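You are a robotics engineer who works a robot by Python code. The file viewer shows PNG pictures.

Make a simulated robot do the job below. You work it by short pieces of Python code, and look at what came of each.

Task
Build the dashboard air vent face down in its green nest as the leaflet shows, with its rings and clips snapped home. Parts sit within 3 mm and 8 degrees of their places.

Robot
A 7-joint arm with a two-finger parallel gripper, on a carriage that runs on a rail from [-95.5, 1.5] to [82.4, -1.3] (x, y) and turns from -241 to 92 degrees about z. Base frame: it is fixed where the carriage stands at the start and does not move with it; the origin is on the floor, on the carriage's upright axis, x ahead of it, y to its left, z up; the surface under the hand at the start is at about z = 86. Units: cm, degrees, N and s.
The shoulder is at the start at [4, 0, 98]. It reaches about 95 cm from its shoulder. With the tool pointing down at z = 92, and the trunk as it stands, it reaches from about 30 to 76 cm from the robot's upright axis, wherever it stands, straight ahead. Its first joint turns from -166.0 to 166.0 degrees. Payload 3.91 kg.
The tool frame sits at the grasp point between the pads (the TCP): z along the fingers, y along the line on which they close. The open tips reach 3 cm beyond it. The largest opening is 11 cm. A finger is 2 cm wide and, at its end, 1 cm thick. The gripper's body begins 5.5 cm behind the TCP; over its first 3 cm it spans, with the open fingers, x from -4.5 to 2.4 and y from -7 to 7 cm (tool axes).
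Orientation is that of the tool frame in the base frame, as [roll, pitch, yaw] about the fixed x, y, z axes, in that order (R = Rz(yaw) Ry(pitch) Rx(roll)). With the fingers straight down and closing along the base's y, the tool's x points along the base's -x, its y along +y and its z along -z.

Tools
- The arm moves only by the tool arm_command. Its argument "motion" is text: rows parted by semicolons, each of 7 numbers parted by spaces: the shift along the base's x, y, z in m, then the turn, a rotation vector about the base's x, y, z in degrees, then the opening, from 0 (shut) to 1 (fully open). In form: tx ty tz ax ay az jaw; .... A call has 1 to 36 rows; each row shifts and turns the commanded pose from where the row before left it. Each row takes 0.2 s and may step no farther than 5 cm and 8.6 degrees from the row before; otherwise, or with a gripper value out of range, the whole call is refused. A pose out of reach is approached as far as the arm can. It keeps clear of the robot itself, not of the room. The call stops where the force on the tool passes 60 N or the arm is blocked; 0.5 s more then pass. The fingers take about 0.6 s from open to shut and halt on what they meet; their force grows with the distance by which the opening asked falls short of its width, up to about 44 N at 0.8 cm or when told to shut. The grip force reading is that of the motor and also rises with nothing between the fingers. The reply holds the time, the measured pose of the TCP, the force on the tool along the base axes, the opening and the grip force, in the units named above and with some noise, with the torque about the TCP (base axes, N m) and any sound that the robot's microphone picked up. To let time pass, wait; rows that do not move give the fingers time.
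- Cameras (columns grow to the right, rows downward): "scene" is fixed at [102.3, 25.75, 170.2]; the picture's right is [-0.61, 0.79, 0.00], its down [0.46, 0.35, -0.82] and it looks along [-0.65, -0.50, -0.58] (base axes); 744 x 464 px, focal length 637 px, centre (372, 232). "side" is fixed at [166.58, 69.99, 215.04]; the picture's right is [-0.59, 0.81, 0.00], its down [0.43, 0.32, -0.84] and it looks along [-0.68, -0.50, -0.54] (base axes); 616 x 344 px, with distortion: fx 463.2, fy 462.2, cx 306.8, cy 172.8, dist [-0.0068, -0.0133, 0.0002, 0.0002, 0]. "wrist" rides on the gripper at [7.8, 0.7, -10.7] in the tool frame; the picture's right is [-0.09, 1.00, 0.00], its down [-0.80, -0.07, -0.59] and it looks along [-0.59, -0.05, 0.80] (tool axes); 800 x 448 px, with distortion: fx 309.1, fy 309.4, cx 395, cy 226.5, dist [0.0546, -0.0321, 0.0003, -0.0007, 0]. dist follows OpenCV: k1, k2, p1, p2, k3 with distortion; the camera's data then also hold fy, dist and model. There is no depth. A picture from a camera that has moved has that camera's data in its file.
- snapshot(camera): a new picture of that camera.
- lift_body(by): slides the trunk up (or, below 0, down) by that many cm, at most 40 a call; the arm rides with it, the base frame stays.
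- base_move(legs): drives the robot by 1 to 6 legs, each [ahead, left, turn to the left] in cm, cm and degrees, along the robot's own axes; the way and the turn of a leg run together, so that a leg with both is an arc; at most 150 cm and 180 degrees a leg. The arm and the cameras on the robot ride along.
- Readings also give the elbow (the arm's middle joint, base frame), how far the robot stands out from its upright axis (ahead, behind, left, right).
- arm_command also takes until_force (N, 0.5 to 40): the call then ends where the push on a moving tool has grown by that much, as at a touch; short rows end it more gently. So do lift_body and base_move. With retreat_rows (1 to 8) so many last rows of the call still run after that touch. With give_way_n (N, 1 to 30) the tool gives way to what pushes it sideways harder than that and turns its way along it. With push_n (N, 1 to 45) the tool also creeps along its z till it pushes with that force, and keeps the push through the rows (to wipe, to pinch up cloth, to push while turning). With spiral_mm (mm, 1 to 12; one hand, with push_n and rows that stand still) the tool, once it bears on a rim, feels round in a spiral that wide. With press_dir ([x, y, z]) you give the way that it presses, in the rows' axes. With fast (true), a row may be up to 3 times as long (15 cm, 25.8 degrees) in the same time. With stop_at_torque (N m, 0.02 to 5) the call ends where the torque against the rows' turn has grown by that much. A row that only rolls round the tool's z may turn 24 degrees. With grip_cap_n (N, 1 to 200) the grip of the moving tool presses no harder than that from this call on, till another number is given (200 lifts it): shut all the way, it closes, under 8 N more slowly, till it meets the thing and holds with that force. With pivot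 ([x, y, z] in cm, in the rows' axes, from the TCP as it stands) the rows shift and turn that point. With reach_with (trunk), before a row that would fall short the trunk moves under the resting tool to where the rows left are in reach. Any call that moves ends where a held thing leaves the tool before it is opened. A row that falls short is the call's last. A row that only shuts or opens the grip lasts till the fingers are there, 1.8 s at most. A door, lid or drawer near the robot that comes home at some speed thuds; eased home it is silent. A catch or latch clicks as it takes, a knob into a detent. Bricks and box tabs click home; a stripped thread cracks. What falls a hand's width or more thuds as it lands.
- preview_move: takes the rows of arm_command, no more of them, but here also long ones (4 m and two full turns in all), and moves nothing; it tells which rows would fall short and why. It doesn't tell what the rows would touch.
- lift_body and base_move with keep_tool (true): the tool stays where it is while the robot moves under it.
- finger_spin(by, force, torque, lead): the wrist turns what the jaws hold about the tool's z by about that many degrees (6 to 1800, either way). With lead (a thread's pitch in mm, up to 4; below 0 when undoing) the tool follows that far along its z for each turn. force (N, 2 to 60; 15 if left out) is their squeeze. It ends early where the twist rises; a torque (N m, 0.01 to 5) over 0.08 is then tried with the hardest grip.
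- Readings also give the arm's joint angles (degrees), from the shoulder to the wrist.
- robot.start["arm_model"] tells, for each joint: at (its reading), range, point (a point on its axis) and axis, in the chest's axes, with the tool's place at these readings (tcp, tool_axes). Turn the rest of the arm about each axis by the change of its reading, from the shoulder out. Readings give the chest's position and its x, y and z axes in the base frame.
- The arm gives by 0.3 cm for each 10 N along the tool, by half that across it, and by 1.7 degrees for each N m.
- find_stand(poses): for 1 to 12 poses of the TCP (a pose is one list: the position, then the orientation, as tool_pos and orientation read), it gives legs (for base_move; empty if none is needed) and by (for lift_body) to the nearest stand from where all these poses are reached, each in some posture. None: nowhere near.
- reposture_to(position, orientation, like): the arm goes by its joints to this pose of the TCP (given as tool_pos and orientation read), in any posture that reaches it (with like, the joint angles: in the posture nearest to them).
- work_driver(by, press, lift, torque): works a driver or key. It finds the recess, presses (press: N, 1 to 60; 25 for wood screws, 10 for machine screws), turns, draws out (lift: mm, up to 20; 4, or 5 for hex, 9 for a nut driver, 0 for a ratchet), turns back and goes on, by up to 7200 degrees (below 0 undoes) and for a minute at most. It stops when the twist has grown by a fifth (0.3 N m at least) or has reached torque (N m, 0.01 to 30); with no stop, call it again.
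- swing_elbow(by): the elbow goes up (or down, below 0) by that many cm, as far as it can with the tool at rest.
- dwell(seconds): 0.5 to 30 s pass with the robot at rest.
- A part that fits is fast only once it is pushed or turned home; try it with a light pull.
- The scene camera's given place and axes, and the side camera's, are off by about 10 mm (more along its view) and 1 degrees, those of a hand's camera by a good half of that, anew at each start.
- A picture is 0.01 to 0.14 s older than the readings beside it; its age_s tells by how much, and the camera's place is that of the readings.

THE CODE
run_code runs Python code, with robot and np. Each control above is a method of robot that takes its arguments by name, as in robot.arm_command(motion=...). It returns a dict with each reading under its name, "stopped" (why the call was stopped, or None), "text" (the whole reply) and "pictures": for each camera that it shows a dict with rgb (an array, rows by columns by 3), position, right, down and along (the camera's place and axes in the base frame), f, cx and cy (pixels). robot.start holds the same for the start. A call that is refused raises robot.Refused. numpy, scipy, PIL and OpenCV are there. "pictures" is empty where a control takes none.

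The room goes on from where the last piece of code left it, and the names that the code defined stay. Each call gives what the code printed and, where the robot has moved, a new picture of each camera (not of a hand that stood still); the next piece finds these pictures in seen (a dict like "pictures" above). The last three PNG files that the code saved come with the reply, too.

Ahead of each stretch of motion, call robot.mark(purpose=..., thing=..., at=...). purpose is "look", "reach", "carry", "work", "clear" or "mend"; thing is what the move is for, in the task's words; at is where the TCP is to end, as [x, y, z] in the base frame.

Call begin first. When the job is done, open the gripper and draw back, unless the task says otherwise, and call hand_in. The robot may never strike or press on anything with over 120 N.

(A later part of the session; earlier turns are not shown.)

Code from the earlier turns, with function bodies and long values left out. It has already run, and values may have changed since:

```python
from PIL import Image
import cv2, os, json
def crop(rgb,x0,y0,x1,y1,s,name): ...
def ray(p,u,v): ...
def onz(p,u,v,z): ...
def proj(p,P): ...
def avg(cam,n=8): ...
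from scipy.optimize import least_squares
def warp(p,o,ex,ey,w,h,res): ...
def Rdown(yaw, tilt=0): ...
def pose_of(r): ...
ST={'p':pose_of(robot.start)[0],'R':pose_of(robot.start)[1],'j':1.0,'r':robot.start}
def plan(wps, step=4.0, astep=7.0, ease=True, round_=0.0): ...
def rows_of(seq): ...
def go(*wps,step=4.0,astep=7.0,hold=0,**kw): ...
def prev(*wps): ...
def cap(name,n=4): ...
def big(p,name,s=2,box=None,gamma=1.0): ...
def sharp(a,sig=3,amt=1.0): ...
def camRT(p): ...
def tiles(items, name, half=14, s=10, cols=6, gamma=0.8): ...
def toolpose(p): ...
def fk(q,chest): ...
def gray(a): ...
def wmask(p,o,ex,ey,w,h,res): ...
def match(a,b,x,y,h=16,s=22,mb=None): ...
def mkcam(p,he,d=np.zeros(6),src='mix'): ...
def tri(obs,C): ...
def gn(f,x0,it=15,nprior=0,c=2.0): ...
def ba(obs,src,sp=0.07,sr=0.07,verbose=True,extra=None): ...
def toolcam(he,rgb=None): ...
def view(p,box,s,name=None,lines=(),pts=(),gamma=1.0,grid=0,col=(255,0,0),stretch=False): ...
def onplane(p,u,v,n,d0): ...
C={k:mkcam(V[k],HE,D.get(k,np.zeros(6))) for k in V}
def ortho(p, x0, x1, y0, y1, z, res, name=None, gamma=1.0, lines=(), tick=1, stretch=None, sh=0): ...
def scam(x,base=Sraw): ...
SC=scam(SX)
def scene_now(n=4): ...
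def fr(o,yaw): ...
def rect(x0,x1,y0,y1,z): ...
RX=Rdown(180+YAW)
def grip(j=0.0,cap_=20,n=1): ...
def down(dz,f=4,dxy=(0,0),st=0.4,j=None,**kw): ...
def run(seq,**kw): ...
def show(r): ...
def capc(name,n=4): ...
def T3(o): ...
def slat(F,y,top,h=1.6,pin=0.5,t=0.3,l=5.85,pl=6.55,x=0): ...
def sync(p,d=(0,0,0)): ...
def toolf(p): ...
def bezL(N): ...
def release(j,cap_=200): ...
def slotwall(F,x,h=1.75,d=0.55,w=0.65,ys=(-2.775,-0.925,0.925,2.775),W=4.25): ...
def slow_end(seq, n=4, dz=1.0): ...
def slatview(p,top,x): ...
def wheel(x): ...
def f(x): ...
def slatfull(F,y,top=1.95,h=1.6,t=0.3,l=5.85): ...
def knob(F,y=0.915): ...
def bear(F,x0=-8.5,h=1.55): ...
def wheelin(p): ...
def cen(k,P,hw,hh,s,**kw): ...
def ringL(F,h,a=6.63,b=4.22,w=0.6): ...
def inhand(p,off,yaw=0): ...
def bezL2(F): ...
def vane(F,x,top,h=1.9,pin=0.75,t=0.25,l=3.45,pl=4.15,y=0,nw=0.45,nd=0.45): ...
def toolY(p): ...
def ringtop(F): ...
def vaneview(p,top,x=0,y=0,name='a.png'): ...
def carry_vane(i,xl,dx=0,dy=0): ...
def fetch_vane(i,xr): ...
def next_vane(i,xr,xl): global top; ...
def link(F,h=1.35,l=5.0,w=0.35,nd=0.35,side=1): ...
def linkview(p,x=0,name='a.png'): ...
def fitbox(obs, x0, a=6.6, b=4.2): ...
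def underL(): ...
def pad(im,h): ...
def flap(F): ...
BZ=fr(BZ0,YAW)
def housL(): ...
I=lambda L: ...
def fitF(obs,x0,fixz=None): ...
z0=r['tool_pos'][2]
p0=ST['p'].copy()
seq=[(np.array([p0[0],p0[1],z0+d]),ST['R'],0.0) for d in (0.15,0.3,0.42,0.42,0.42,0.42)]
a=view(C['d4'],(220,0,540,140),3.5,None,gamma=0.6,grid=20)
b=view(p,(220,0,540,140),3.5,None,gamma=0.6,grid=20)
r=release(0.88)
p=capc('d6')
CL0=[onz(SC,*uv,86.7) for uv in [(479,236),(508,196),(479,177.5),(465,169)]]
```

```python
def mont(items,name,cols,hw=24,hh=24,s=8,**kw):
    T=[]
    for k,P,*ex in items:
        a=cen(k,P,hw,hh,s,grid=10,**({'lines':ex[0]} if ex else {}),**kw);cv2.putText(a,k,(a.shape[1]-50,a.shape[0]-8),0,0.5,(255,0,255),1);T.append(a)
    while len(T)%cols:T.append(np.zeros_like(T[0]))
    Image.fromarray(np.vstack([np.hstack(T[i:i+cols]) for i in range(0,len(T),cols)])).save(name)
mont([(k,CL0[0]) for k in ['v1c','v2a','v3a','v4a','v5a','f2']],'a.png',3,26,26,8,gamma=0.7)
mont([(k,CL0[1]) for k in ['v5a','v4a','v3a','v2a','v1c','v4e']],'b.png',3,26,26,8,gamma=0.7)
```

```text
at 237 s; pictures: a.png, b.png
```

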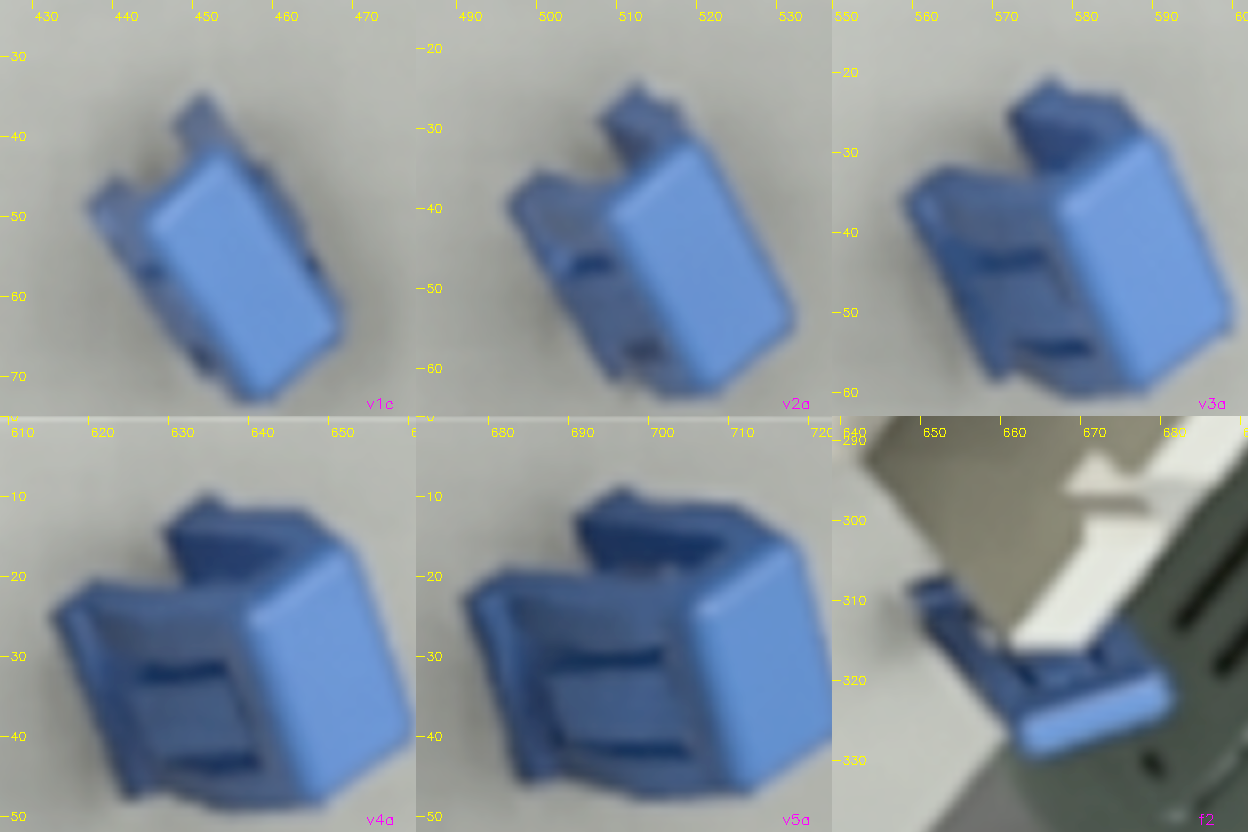

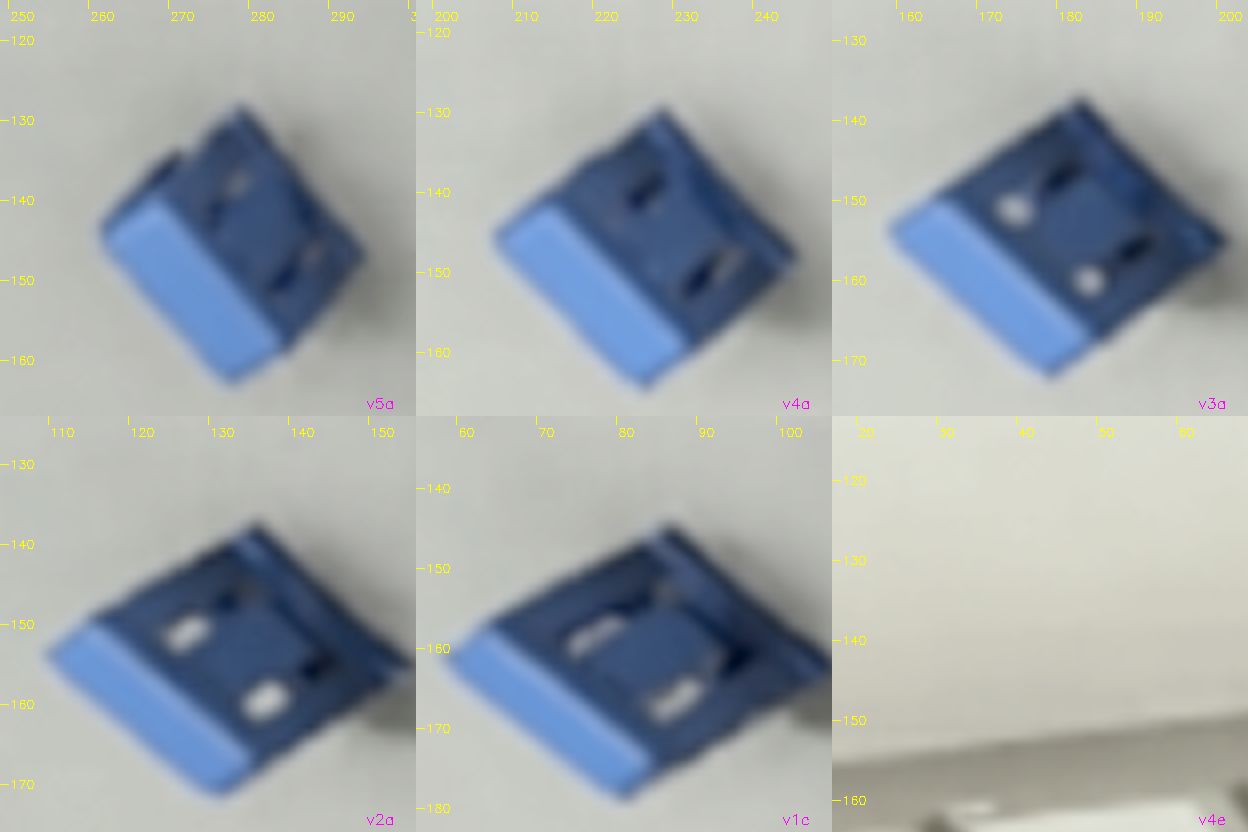

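```python
o0={'v1c':{'A':(444.0,50.8),'B':(453.8,41.0),'C':(469.6,64.3),'D':(458,74.2),'a':(436.6,48.6),'b':(451.5,34.3)},
'v2a':{'A':(508.7,40.3),'B':(519.7,31),'C':(532.7,54.3),'D':(521.3,64),'a':(495.8,39.5),'b':(512.8,23.7),'d':(509.5,62.2)},
'v3a':{'A':(577.8,36.6),'B':(589.7,27.6),'C':(600.7,51.4),'D':(588.3,60.6),'a':(558.7,36),'d':(570.1,59.1),'b':(577.5,20.2)},
'v4a':{'A':(639.3,25),'B':(652.3,16),'D':(648.8,48.8),'a':(615,24.5),'d':(624.3,48.3),'b':(635.3,9.3)},
'v5a':{'A':(705.1,23.8),'B':(718.6,15.3),'D':(712.8,47.6),'a':(676.5,23),'d':(684.1,46.2),'b':(697.1,8.7)}}
tiles([(k+n,C[k],*uv) for k in ['v1c','v3a','v5a'] for n,uv in o0[k].items()],'a.png',half=7,s=14,cols=7)
for n in 'ABDab':
    P,e=T3({k:o0[k][n] for k in o0 if n in o0[k]});print(n,P.round(2),round(e,1))
for k in o0: print(k,{n:onz(C[k],*o0[k][n],86)[:2].round(2).tolist() for n in 'abd' if n in o0[k]})
```

```text
A [ -7.2  -25.37  87.66] 1.2
B [ -6.81 -25.09  87.71] 1.1
D [ -6.62 -26.28  87.8 ] 1.5
a [ -7.35 -25.45  86.26] 1.0
b [ -6.69 -24.95  86.33] 1.4
v1c {'a': [-7.36, -25.5], 'b': [-6.68, -25.02]}
v2a {'a': [-7.24, -25.49], 'b': [-6.55, -24.97], 'd': [-6.52, -26.49]}
v3a {'a': [-7.2, -25.48], 'b': [-6.5, -24.97], 'd': [-6.49, -26.48]}
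v4a {'a': [-7.22, -25.48], 'b': [-6.5, -24.99], 'd': [-6.52, -26.48]}
v5a {'a': [-7.17, -25.45], 'b': [-6.45, -24.96], 'd': [-6.47, -26.43]}
at 237 s; pictures: a.png
```

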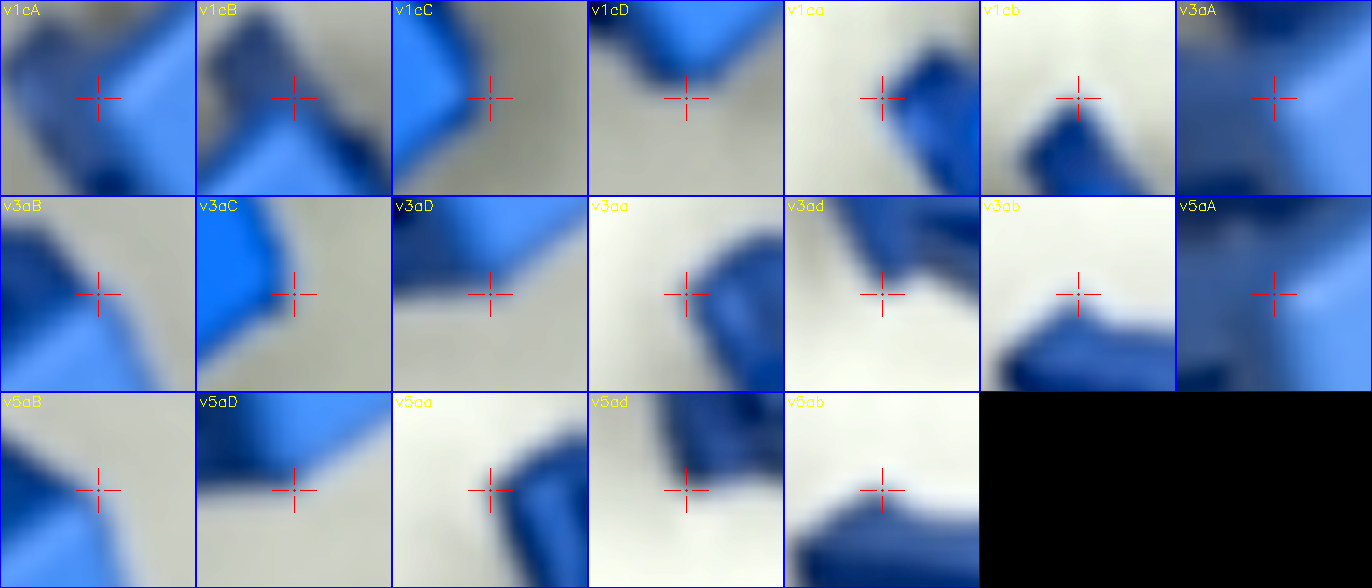

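```python
PO=[BZ([x,y,3.0]) for x in(-11.1,8.8) for y in(-3.15,3.15)]
for P in PO:
    L=[]
    for k in C:
        if k in('SC','sc10','w0','nest','leaf1','leaf2','rack1','bez1','bez2','bez3','bez4'):continue
        uv=proj(C[k],P)[0];d=np.array(P)-C[k]['position']
        if d@C[k]['along']>0.3*np.linalg.norm(d) and 15<uv[0]<785 and 15<uv[1]<430 and not(130<uv[0]<650 and uv[1]>265): L.append((round(float(np.linalg.norm(d)),1),k,tuple(int(t) for t in uv),d.round(0).tolist()))
    print(np.round(P,2));[print('   ',l) for l in sorted(L)[:16]]
```

```text
[ -1.25 -40.85  90.4 ]
    (12.7, 'w2', (360, 41), [-0.0, -2.0, -13.0])
    (14.8, 'w1', (369, 38), [-0.0, -2.0, -15.0])
    (18.3, 'w4', (343, 248), [-4.0, -11.0, -14.0])
    (18.3, 'w5', (341, 249), [-4.0, -11.0, -14.0])
    (19.7, 'w3', (347, 230), [-4.0, -11.0, -16.0])
    (20.4, 'k2', (359, 209), [-17.0, 1.0, -11.0])
    (20.4, 'k3', (358, 208), [-17.0, 1.0, -11.0])
    (20.9, 'v5e', (283, 239), [-8.0, -11.0, -15.0])
    (21.1, 'g8', (289, 111), [-1.0, -8.0, -19.0])
    (21.4, 'k1', (68, 34), [-17.0, 1.0, -13.0])
    (21.5, 'v4e', (247, 241), [-10.0, -11.0, -15.0])
    (22.0, 'v5d', (289, 222), [-8.0, -11.0, -17.0])
    (22.8, 'v3e', (215, 245), [-13.0, -11.0, -15.0])
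    (22.8, 'w6', (238, 173), [-11.0, -8.0, -18.0])
    (23.0, 'v4d', (257, 221), [-10.0, -11.0, -17.0])
    (23.8, 'v3d', (226, 227), [-12.0, -11.0, -17.0])
[ -1.15 -34.56  90.4 ]
    (15.2, 'w5', (314, 144), [-4.0, -5.0, -14.0])
    (15.3, 'w4', (317, 144), [-4.0, -5.0, -14.0])
    (16.9, 'w3', (324, 131), [-4.0, -5.0, -16.0])
    (18.2, 'v1c', (575, 249), [8.0, -11.0, -12.0])
    (18.2, 'v5e', (245, 142), [-8.0, -5.0, -15.0])
    (19.0, 'v4e', (199, 143), [-10.0, -5.0, -15.0])
    (19.5, 'g8', (358, 22), [-1.0, -2.0, -19.0])
    (19.5, 'v5d', (255, 128), [-8.0, -5.0, -17.0])
    (19.6, 'v2a', (628, 242), [11.0, -11.0, -12.0])
    (20.0, 'v1a', (559, 224), [8.0, -11.0, -14.0])
    (20.4, 'v3e', (161, 150), [-12.0, -5.0, -15.0])
    (20.7, 'v4d', (215, 128), [-10.0, -5.0, -17.0])
    (21.1, 'v3a', (687, 243), [13.0, -11.0, -12.0])
    (21.4, 'w6', (189, 62), [-11.0, -2.0, -18.0])
    (21.6, 'v3d', (178, 135), [-12.0, -5.0, -17.0])
    (22.1, 'v2e', (120, 147), [-15.0, -5.0, -16.0])
[ 18.65 -41.15  90.4 ]
    (19.4, 'v1f', (461, 219), [3.0, -11.0, -16.0])
    (19.4, 'v1g', (462, 219), [3.0, -11.0, -16.0])
    (20.0, 'v2e', (496, 216), [5.0, -11.0, -16.0])
    (20.2, 'v1e', (459, 215), [3.0, -11.0, -16.0])
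    (20.6, 'v1d', (458, 209), [3.0, -11.0, -17.0])
    (20.6, 'v3e', (536, 220), [7.0, -12.0, -15.0])
    (21.3, 'v4e', (576, 215), [10.0, -11.0, -15.0])
    (21.4, 'v2d', (492, 204), [5.0, -11.0, -17.0])
    (21.8, 'v3d', (528, 203), [7.0, -11.0, -17.0])
    (21.9, 'w6', (556, 144), [9.0, -8.0, -18.0])
    (22.5, 'bez6', (436, 242), [13.0, -6.0, -17.0])
    (22.6, 'v5e', (611, 213), [12.0, -12.0, -15.0])
    (22.6, 'v6', (531, 149), [9.0, -8.0, -19.0])
    (22.7, 'v4d', (559, 196), [9.0, -11.0, -17.0])
    (23.3, 'w2', (698, 254), [19.0, -2.0, -13.0])
    (23.6, 'v5d', (597, 197), [12.0, -11.0, -17.0])
[ 18.75 -34.85  90.4 ]
    (13.6, 'k2', (445, 54), [3.0, 7.0, -11.0])
    (13.6, 'k3', (445, 55), [3.0, 7.0, -11.0])
    (16.6, 'v1f', (466, 113), [3.0, -5.0, -16.0])
    (16.6, 'v1g', (467, 114), [3.0, -5.0, -16.0])
    (17.3, 'v2e', (509, 110), [5.0, -5.0, -16.0])
    (17.4, 'v1e', (462, 114), [3.0, -5.0, -16.0])
    (17.9, 'v1d', (461, 109), [3.0, -5.0, -17.0])
    (17.9, 'v3e', (559, 113), [7.0, -5.0, -15.0])
    (18.7, 'v4e', (610, 104), [10.0, -5.0, -15.0])
    (18.8, 'v2d', (503, 104), [5.0, -5.0, -17.0])
    (19.3, 'v3d', (548, 100), [7.0, -5.0, -17.0])
    (20.2, 'v5e', (652, 102), [12.0, -5.0, -15.0])
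    (20.3, 'v4d', (587, 91), [10.0, -5.0, -17.0])
    (20.4, 'w6', (584, 18), [9.0, -2.0, -18.0])
    (21.2, 'v6', (560, 33), [9.0, -2.0, -19.0])
    (21.3, 'v5d', (633, 91), [12.0, -5.0, -17.0])
at 237 s; pictures: none, as the robot has not moved
```

```python
mont([(k,PO[0]-[0,0,0.5]) for k in ['w2','w1','w4','k2','v4e','w6']],'a.png',3,36,36,6,gamma=0.6,stretch=(0,150))
mont([(k,PO[1]-[0,0,0.5]) for k in ['w5','v1c','v5e','v3e','g8','v2a']],'b.png',3,36,36,6,gamma=0.6,stretch=(0,150))
mont([(k,PO[3]-[0,0,0.5]) for k in ['k2','v1f','v2e','v3e','v4e','v5e']],'c.png',3,36,36,6,gamma=0.6,stretch=(0,150))
```

```text
at 237 s; pictures: a.png, b.png, c.png
```

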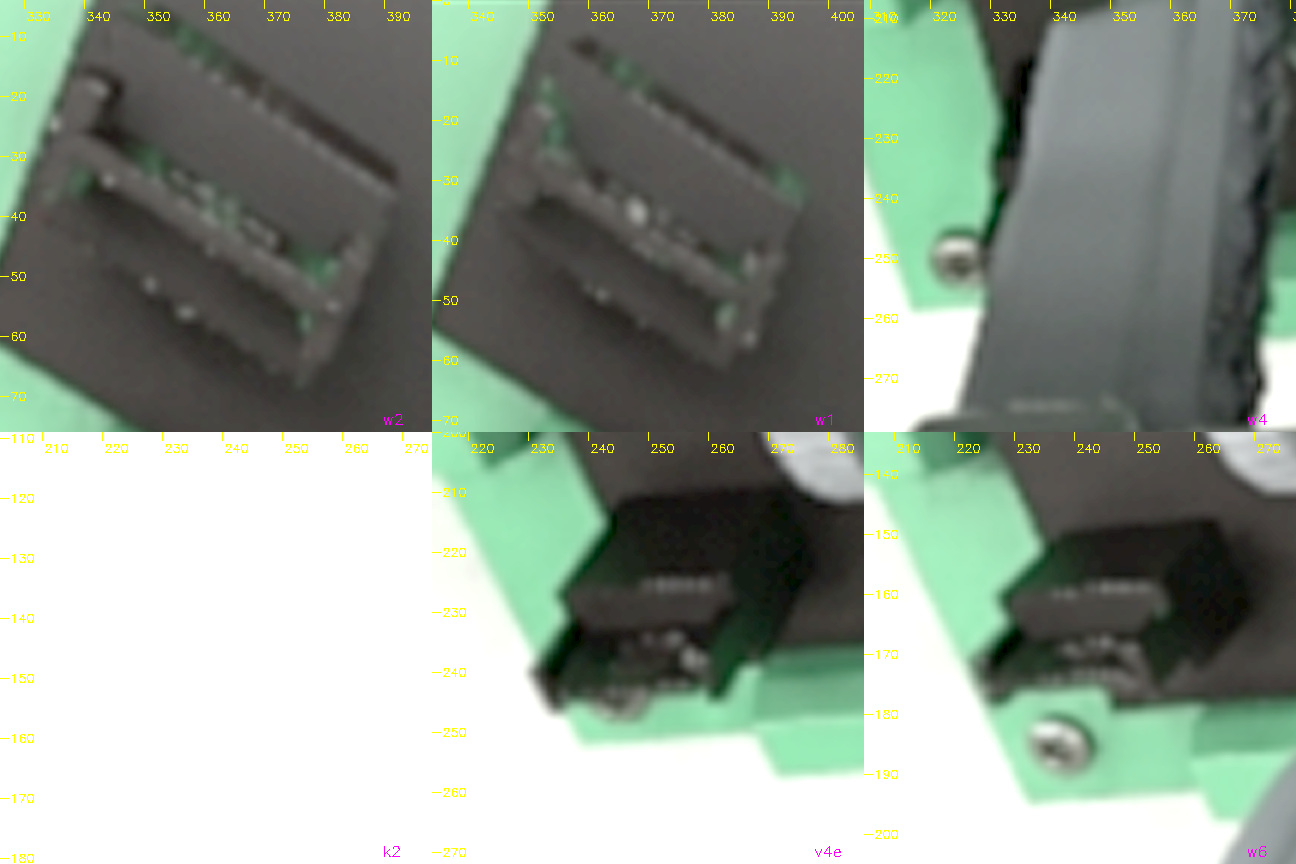

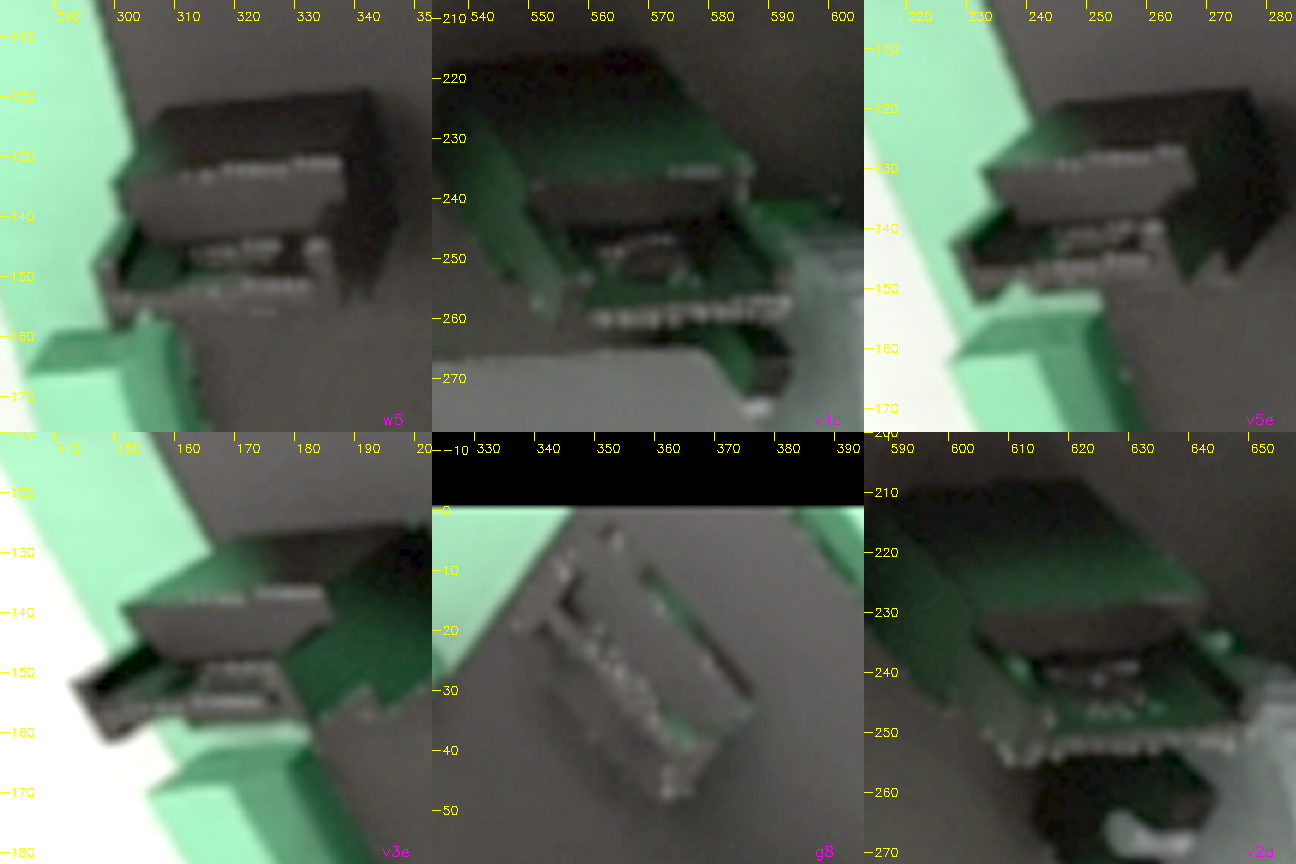

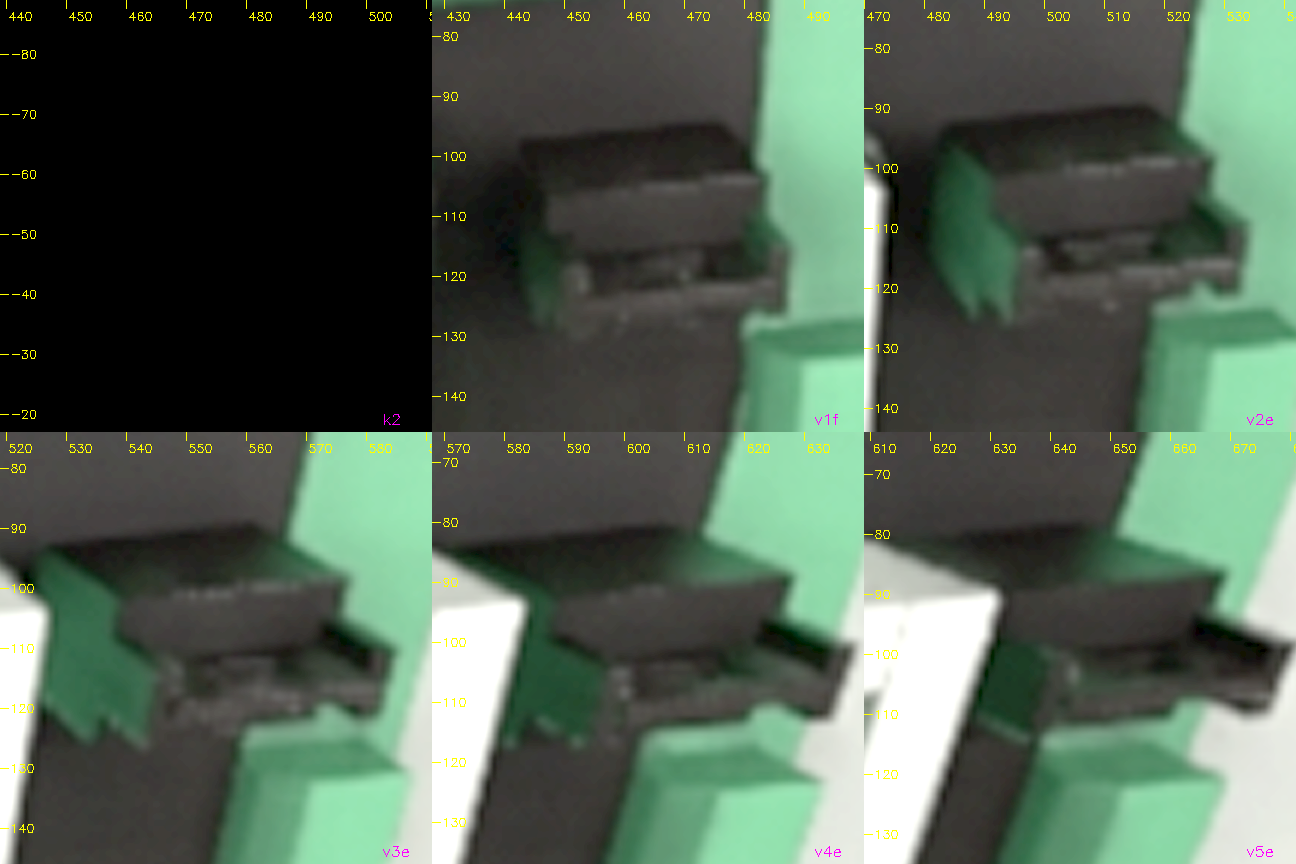

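```python
oP={1:{'w5':{'Bm':(299.7,134.3),'Bp':(338,130),'Fmn':(296.3,147),'Fmf':(299,157),'Gp':(343,118.7),'Gm':(308,121.7)},
'v5e':{'Bm':(232.3,130.3),'Bp':(266.5,126.5),'Fmn':(227,142.3),'Fmf':(231.7,152.3),'Gp':(277,117),'Gm':(245,119)},
'v3e':{'Bm':(151,138.7),'Bp':(185,136),'Fmn':(142.3,152),'Fmf':(148.3,162)},
'v1c':{'Bm':(549,237.5),'Bp':(586.5,233.5),'Fmf':(554,261.7),'Gp':(570.5,215)},
'v2a':{'Bp':(642.5,227),'Fmf':(610.5,255.7),'Gp':(621.7,208)}},
3:{'v1f':{'Bm':(446.7,106.5),'Bp':(483.3,102.8),'Fpn':(487.5,114.7),'Fpf':(487,126.3),'Gp':(476,94.5),'Gm':(442.5,97.5)},
'v2e':{'Bm':(490.5,101),'Bp':(528.3,97.5),'Fpn':(534.3,109),'Fpf':(532.3,121),'Gp':(516.5,89.5),'Gm':(482.5,92.5)},
'v3e':{'Bp':(577.3,98.3),'Fpn':(585.3,109.7),'Fpf':(582,121.5),'Gp':(561,89.5)},
'v4e':{'Bp':(628.3,88.7),'Fpn':(638.7,100.2),'Fpf':(634.5,112.5),'Gp':(608,81)},
'v5e':{'Bp':(669.3,86.3),'Fpn':(680.7,98),'Fpf':(675.7,109.7),'Gp':(647,78.5)}}}
vs=sorted({k for i in oP for k in oP[i]})
def mdl(n,x):
    a,b,hb,c,ht,hg=x[:6]
    sx=-1 if n[1]=='m' else 1
    if n[0]=='B':return np.array([sx*a,b,hb])
    if n[0]=='G':return np.array([sx*a,b,hg])
    return np.array([sx*a,c if n[2]=='n' else -c,ht])
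def f(x):
    r=[]
    for i in oP:
        cx,cy=x[6:8] if i==1 else x[8:10]
        for k in oP[i]:
            off=x[10+3*vs.index(k):13+3*vs.index(k)]
            for n,uv in oP[i][k].items(): r+=list((proj(C[k],BZ(mdl(n,x)+[cx,cy,0])+off)[0]-uv)/0.4)
    return np.r_[r,x[10:]/0.07]
s=least_squares(f,np.r_[0.95,0.65,2,0.35,3.2,0.3,-11.1,3.15,8.8,3.15,np.zeros(3*len(vs))])
print(s.x[:10].round(3),np.sqrt(np.mean(s.fun**2)));print(dict(zip(vs,s.x[10:].reshape(-1,3).round(2).tolist())))
PX=s.x
def postL(F,x=PX,w=0.1,fl=0.22):
    a,b,hb,c,ht,hg=x[:6]
    I=[(-a,-c),(-a+fl,-c),(-a+fl,-w),(a-fl,-w),(a-fl,-c),(a,-c),(a,c),(a-fl,c),(a-fl,w),(-a+fl,w),(-a+fl,c),(-a,c),(-a,-c)]
    return [F(rect(-a,a,-b,b,hb)),F([(u,v,ht) for u,v in I])]
def PF(cx,cy,off=(0,0,0)):return lambda L:BZ(np.array(L,float)+[cx,cy,0])+off
of=lambda k:PX[10+3*vs.index(k):13+3*vs.index(k)]
mont([(k,PO[1]-[0,0,0.5],postL(PF(*PX[6:8],of(k)))) for k in ['w5','v1c','v3e']]+[(k,PO[3]-[0,0,0.5],postL(PF(*PX[8:10],of(k)))) for k in ['v1f','v2e','v4e']],'a.png',3,30,30,7,gamma=0.6,stretch=(0,150))
mont([(k,PO[0]-[0,0,0.5],postL(PF(PX[6],-PX[7]))) for k in ['w2','w1','v4e']]+[(k,PO[2]-[0,0,0.5],postL(PF(PX[8],-PX[9]))) for k in ['v1f','v2e','w6']],'b.png',3,36,36,6,gamma=0.6,stretch=(0,150))
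```

```text
[  0.917   0.572   2.244   0.272   3.203   0.49  -11.076   2.926   8.946
   2.93 ] 0.8586961603077148
{'v1c': [-0.11, -0.03, 0.01], 'v1f': [-0.1, -0.12, 0.01], 'v2a': [0.03, 0.02, 0.08], 'v2e': [0.0, -0.0, 0.05], 'v3e': [0.01, 0.02, -0.06], 'v4e': [0.05, 0.05, -0.0], 'v5e': [0.06, 0.09, -0.04], 'w5': [0.06, -0.02, -0.06]}
at 237 s; pictures: a.png, b.png
```

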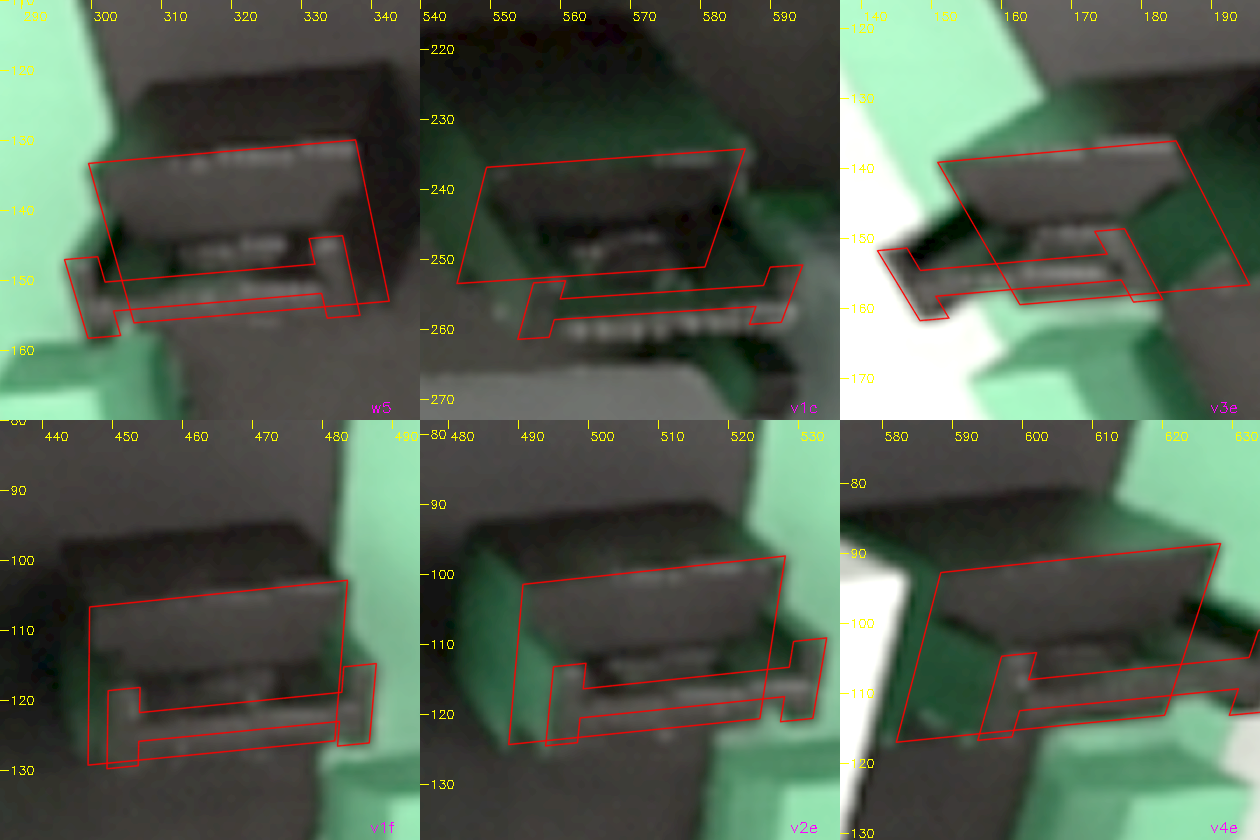

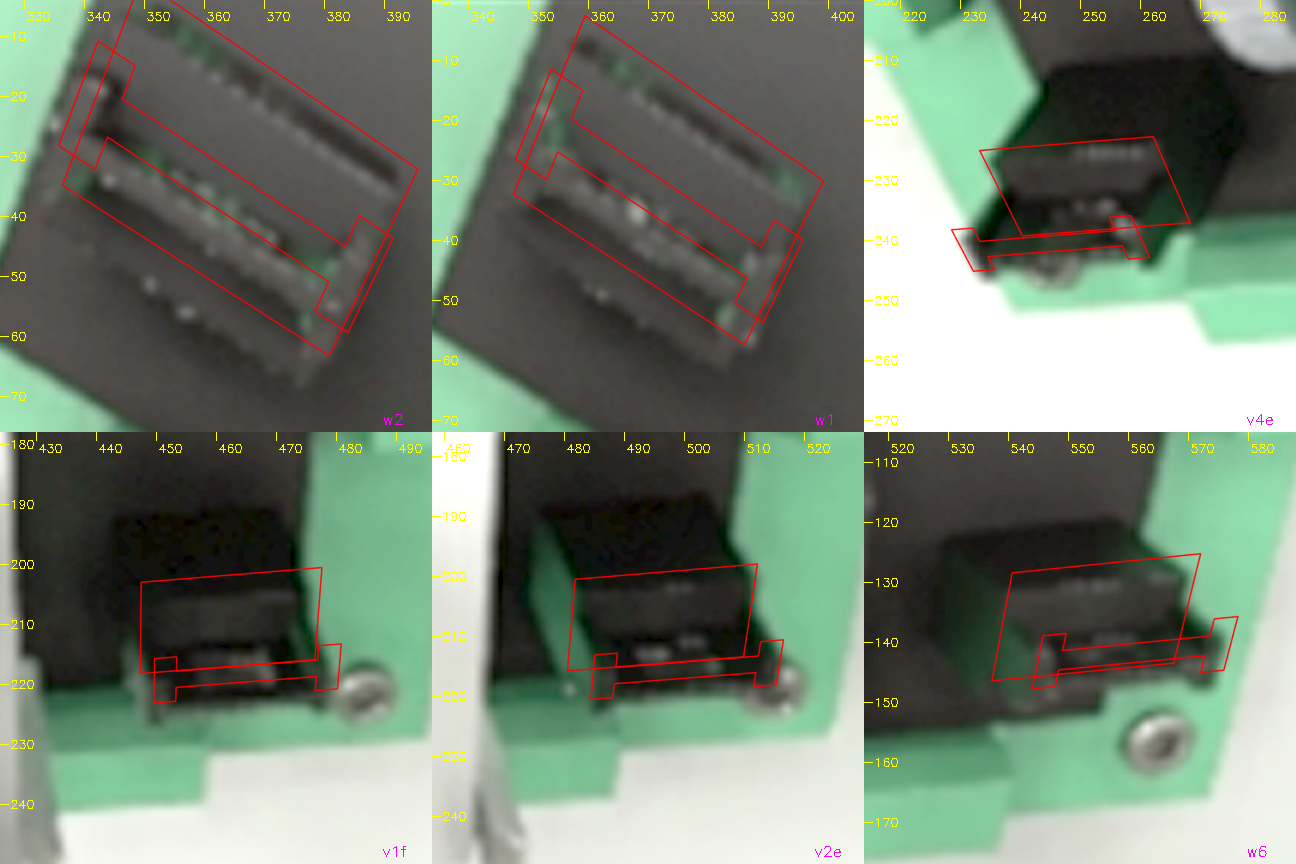

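```python
def warpP(p,O,ex,ey,w,h,res):
    return warp(p,O,ex,ey,w,h,res)
yaw0=125.4;c0=np.array([-6.52,-25.73,86.0])
T=[]
for k,dx in [('v2a',0),('v3a',0),('v4a',0),('v5a',0)]:
    a_=onz(C[k],*o0[k]['a'],86.03);b_=onz(C[k],*o0[k]['b'],86.03);m=(a_+b_)/2;m[2]=86
    ey=np.array([np.cos(np.radians(yaw0-90)),np.sin(np.radians(yaw0-90)),0])
    im=warp(C[k],m-0.8*ey+[0,0,2.0],ey,[0,0,-1],1.6,2.3,200).copy()
    im=(255*np.clip(im/200.,0,1)**0.8).astype(np.uint8)
    for z in np.arange(0,2.01,0.2):
        Y=int((2.0-z)*200);cv2.line(im,(0,Y),(12,Y),(255,0,0),1);cv2.putText(im,'%.1f'%z,(14,Y+4),0,0.4,(255,0,0),1)
    for y in np.arange(-0.6,0.61,0.2):
        X=int((y+0.8)*200);cv2.line(im,(X,0),(X,460),(255,255,0) if abs(y)>0.01 else (255,0,0),1)
    T.append(im)
Image.fromarray(np.hstack(T)).save('a.png')
mont([('SC',P) for P in CL0],'b.png',4,8,8,20,gamma=0.8)
for k in ['v5a','v4a','v3a','v1a','w3','w0','f1','d1']:
    print(k,[proj(C[k],P)[0].round(0).tolist() for P in CL0[2:]])
```

```text
v5a [[275.0, 285.0], [277.0, 331.0]]
v4a [[239.0, 285.0], [244.0, 331.0]]
v3a [[205.0, 291.0], [215.0, 336.0]]
v1a [[157.0, 272.0], [172.0, 316.0]]
w3 [[-23.0, 212.0], [9.0, 264.0]]
w0 [[371.0, -219.0], [299.0, -226.0]]
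f1 [[571.0, -145.0], [429.0, -209.0]]
d1 [[458.0, 325.0], [117.0, -132.0]]
at 237 s; pictures: a.png, b.png
```

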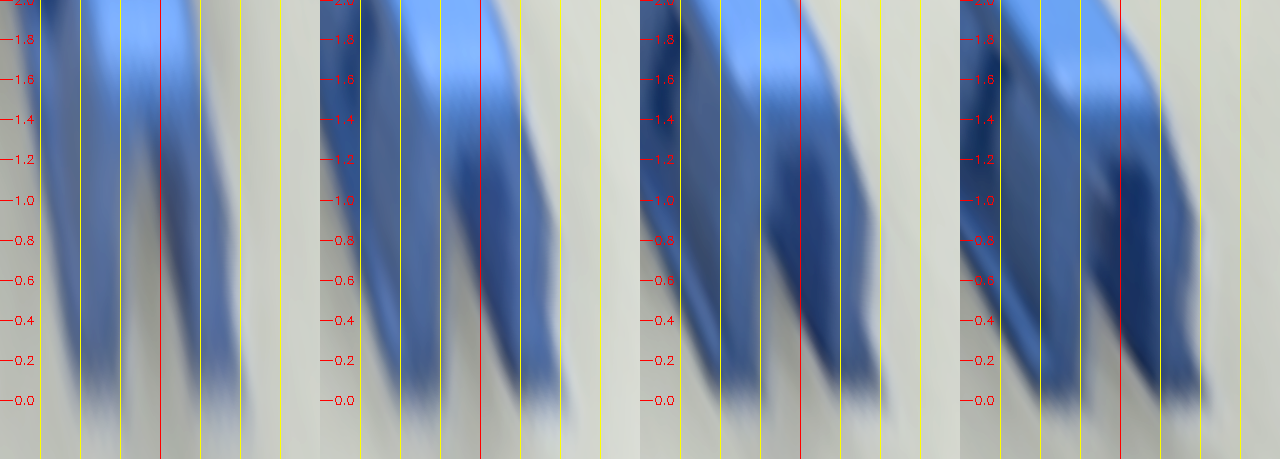

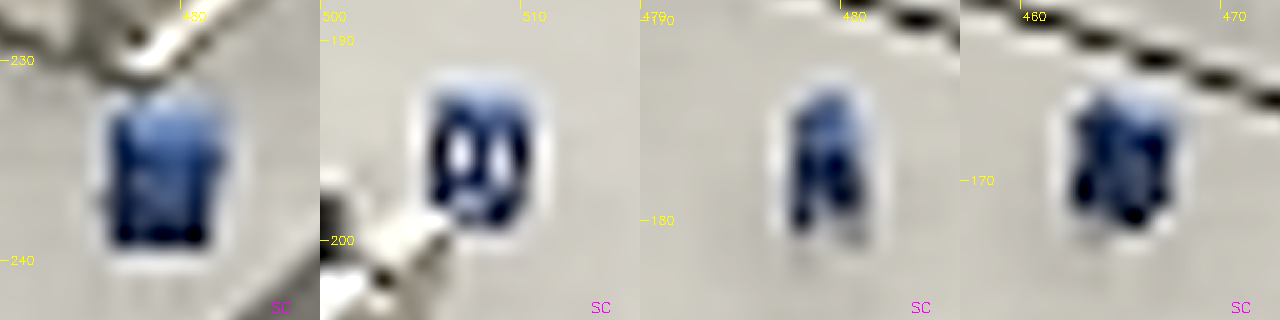

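```python
o1={'v5a':{'a':(279,127.5),'d':(295,147),'A':(268.3,139),'D':(285,159.3),'B':(260.8,144.3),'C':(277.7,163.7)},
'v4a':{'a':(229,128.8),'d':(246.3,148),'A':(215,140.5),'D':(232.5,159.3),'B':(207.3,145.5),'C':(226.3,165.2)},
'v3a':{'a':(183,136.6),'d':(201.8,155),'B':(158.3,153.7),'C':(179.3,172.8)},
'v2a':{'a':(136,136.6),'d':(156.3,155.3),'B':(109,153.7),'C':(131,172.2)}}
def clipP(n,d=(0.6,0.43,0.24,1.5)):
    l,wb,wt,h=d
    return {'a':(l,wb,0),'b':(l,-wb,0),'c':(-l,-wb,0),'d':(-l,wb,0),'A':(l,wt,h),'B':(l,-wt,h),'C':(-l,-wt,h),'D':(-l,wt,h)}[n]
def fitclip(o,x0,pr=True):
    ks=list(o)
    def f(x):
        r=[]
        for i,k in enumerate(ks):
            F=fr(np.r_[x[:2],86]+x[7+3*i:10+3*i],x[2])
            for n,uv in o[k].items(): r+=list((proj(C[k],F(clipP(n,x[3:7])))[0]-uv)/0.4)
        return np.r_[r,x[7:]/0.07,(x[3:7]-[0.6,0.43,0.24,1.5])/0.1]
    s=least_squares(f,np.r_[x0,0.6,0.43,0.24,1.5,np.zeros(3*len(ks))]);print(s.x[:7].round(3),round(np.sqrt(np.mean(s.fun**2)),2));return s.x
fitclip(o0,[-6.5,-25.7,125.4])
best=None
for y0 in (-60,120):
    oo={k:{ {'a':'b','d':'c','A':'B','D':'C','B':'A','C':'D'}[n]:uv for n,uv in o1[k].items()} for k in o1}
    fitclip(o1,[-26.2,-28.5,y0]);fitclip(oo,[-26.2,-28.5,y0])
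mont([(k,CL0[2]) for k in ['v5a','v4a','v3a','v1a']]+[(k,CL0[3]) for k in ['v1a','w3','v2a','w6']],'a.png',4,20,20,8,gamma=0.7)
for h,P in [(125.4,[-6.52,-25.73,89.45]),(305.4,[-6.52,-25.73,89.45])]:
    p0=ST['p'];prev((p0+[0,0,4],RX,0.8),(np.array(P)+[0,0,4],Rdown(h),0.2),(P,Rdown(h),0.2))
```

```text
[ -6.55  -25.727 125.356   0.586   0.43    0.255   1.418] 1.06
[-26.215 -28.732 -65.916  -0.594   0.397   0.254   1.459] 1.71
[-26.129 -28.688 -66.034  -0.591  -0.297  -0.246   1.584] 2.1
[-26.136 -28.692 113.934   0.593  -0.301  -0.247   1.579] 1.38
[-26.222 -28.736 114.057   0.596   0.402   0.255   1.454] 0.62
every row is in reach
would fall short: row 17, 18, 19, 20, 21 (row 17: the arm would meet the robot's body; short by 1.0 cm and 5.0 degrees; another posture of the arm reaches the last pose; with reach_with the robot looks for a place from which the rows are in reach)
at 237 s; pictures: scene, wrist, side, a.png
```

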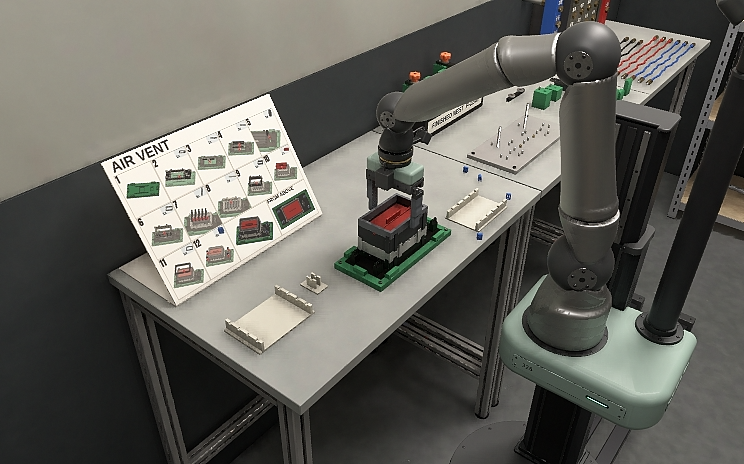

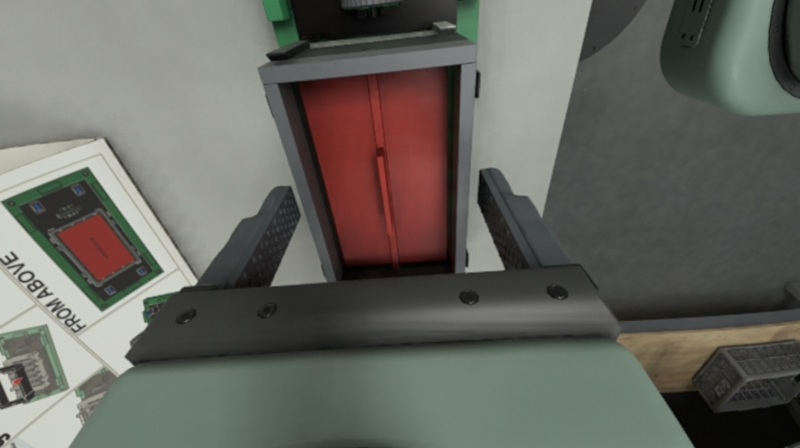

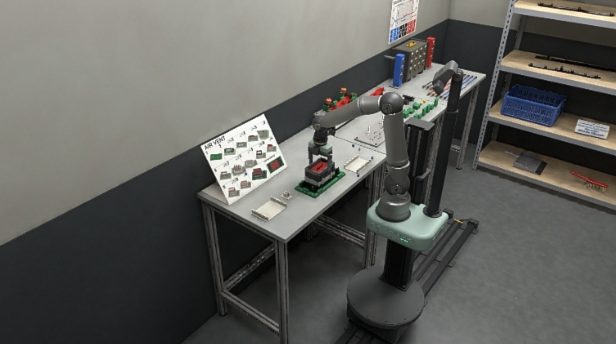

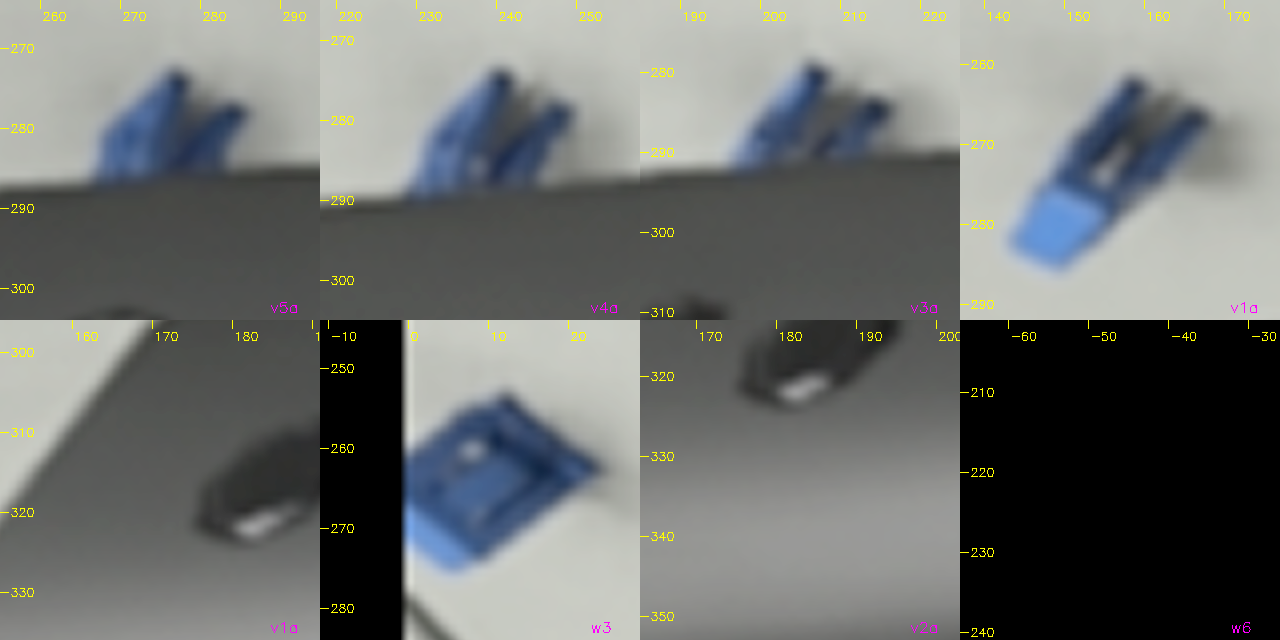

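```python
o2={'v1a':{'b':(157.3,261),'a':(168.5,266),'B':(148.5,274.3),'A':(156.7,278),'D':(149.5,286.2),'C':(142.6,282.5)},'v5a':{'b':(275.7,272.3),'a':(286.5,277.7)},'v4a':{'b':(239.3,273.3),'a':(250,278.3)}}
for k in o2: print(k,{n:onz(C[k],*uv,86 if n.islower() else 87.45)[:2].round(2).tolist() for n,uv in o2[k].items()})
sw={'a':'b','b':'a','A':'B','B':'A','C':'D','D':'C'}
fitclip(o2,[-29.8,-38.8,35]);fitclip({k:{sw[n]:uv for n,uv in o2[k].items()} for k in o2},[-29.8,-38.8,35])
print([onz(C['w3'],*uv,z).round(2) for uv,z in [((12.3,252.7),86),((24.5,262.3),86),((9.5,273.5),87.45),((5.5,275.5),87.45)]])
ortho(C['v1c'],-13,-2,-31,-22,88.2,70,'a.png',gamma=0.8)
ortho(C['v1c'],-13,-2,-31,-22,86.0,70,'b.png',gamma=0.8)
```

```text
v1a {'b': [-29.87, -38.19], 'a': [-29.29, -38.8], 'B': [-29.66, -38.25], 'A': [-29.27, -38.69], 'D': [-30.3, -39.47], 'C': [-30.59, -39.02]}
v5a {'b': [-29.77, -38.22], 'a': [-29.17, -38.85]}
v4a {'b': [-29.8, -38.27], 'a': [-29.24, -38.86]}
[-29.988 -38.932  40.177   0.629  -0.412  -0.27    1.378] 1.82
[-29.993 -38.936  40.069   0.629   0.424   0.278   1.378] 0.59
[array([-31.14, -43.29,  86.  ]), array([-30.86, -44.41,  86.  ]), array([-30.85, -44.35,  87.45]), array([-31.44, -44.53,  87.45])]
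at 237 s; pictures: a.png, b.png
```

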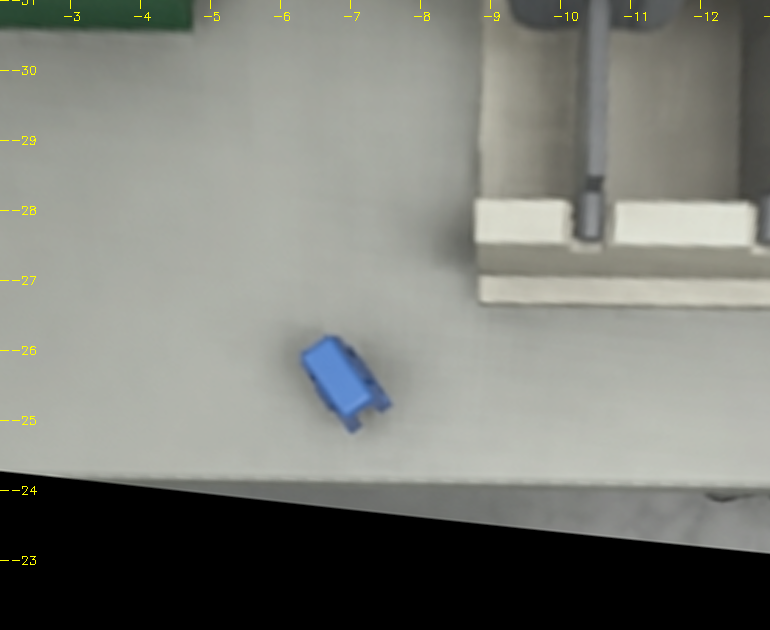

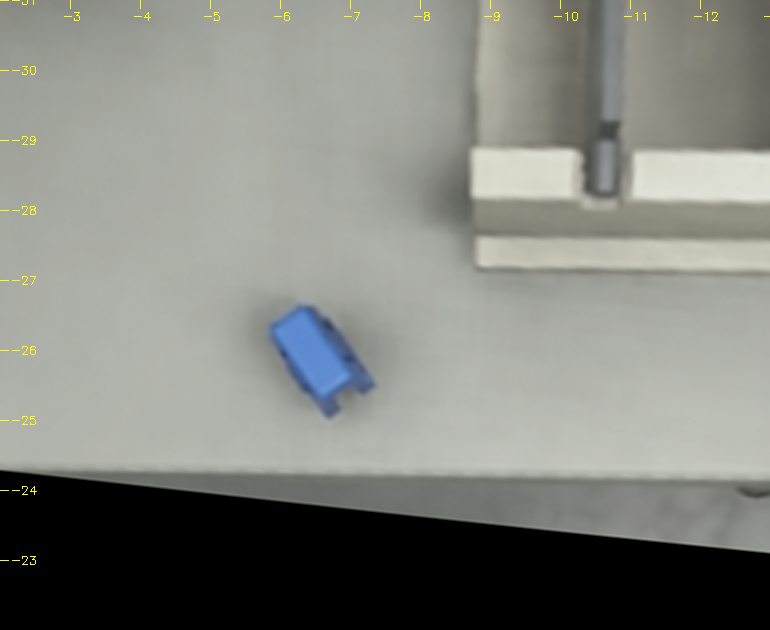

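```python
CLP=[(-6.55,-25.73,125.4),(-26.22,-28.74,114.1),(-29.99,-38.94,40.1),(-31.41,-43.95,104.0)]
def clipL(F):
    prof=[(-0.42,0),(-0.31,0.3),(-0.37,0.9),(-0.25,1.45),(0.25,1.45),(0.37,0.9),(0.31,0.3),(0.42,0)]
    return [F([(0.6,y,z) for y,z in prof]),F(rect(-0.6,0.6,-0.25,0.25,1.45)),F([(0.6,-0.42,0),(0.6,-0.22,0)]),F([(0.6,0.42,0),(0.6,0.22,0)])]
robot.mark(purpose='reach',thing='blue clip 1',at=[-6.55,-25.73,89.45])
p0=ST['p'].copy();c=CLP[0]
wps=[(p0+[0,0,2.8],RX,0.88),([3,-32.5,101],Rdown(157),0.55),([c[0],c[1],93.4],Rdown(c[2]),0.18)]
seq=slow_end(plan(wps),4,1.5);print(len(seq))
r=run(seq)
p=capc('c1a');print(p['T'])
a=cen('c1a',[c[0],c[1],86.7],40,40,8,grid=10,gamma=0.8);b=cen('c1a',[c[0],c[1],86.7],40,40,8,gamma=0.8,lines=clipL(fr([c[0],c[1],86],c[2])))
Image.fromarray(np.hstack([a,b])).save('a.png')
```

```text
16
240.5 pos [-6.7, -25.84, 91.74] ori [179.9, 0.1, 125.2] F [0.5, -0.4, -1.0] T [0.01, -0.02, 0.0] open 1.96 grip 0.0 
   joint angles: [78.3, -5.3, -32.9, 141.9, -4.0, 42.7, -53.4]
[ -6.67547053 -25.84368786  91.69739328]
at 241 s; pictures: scene, wrist, side, a.png
```

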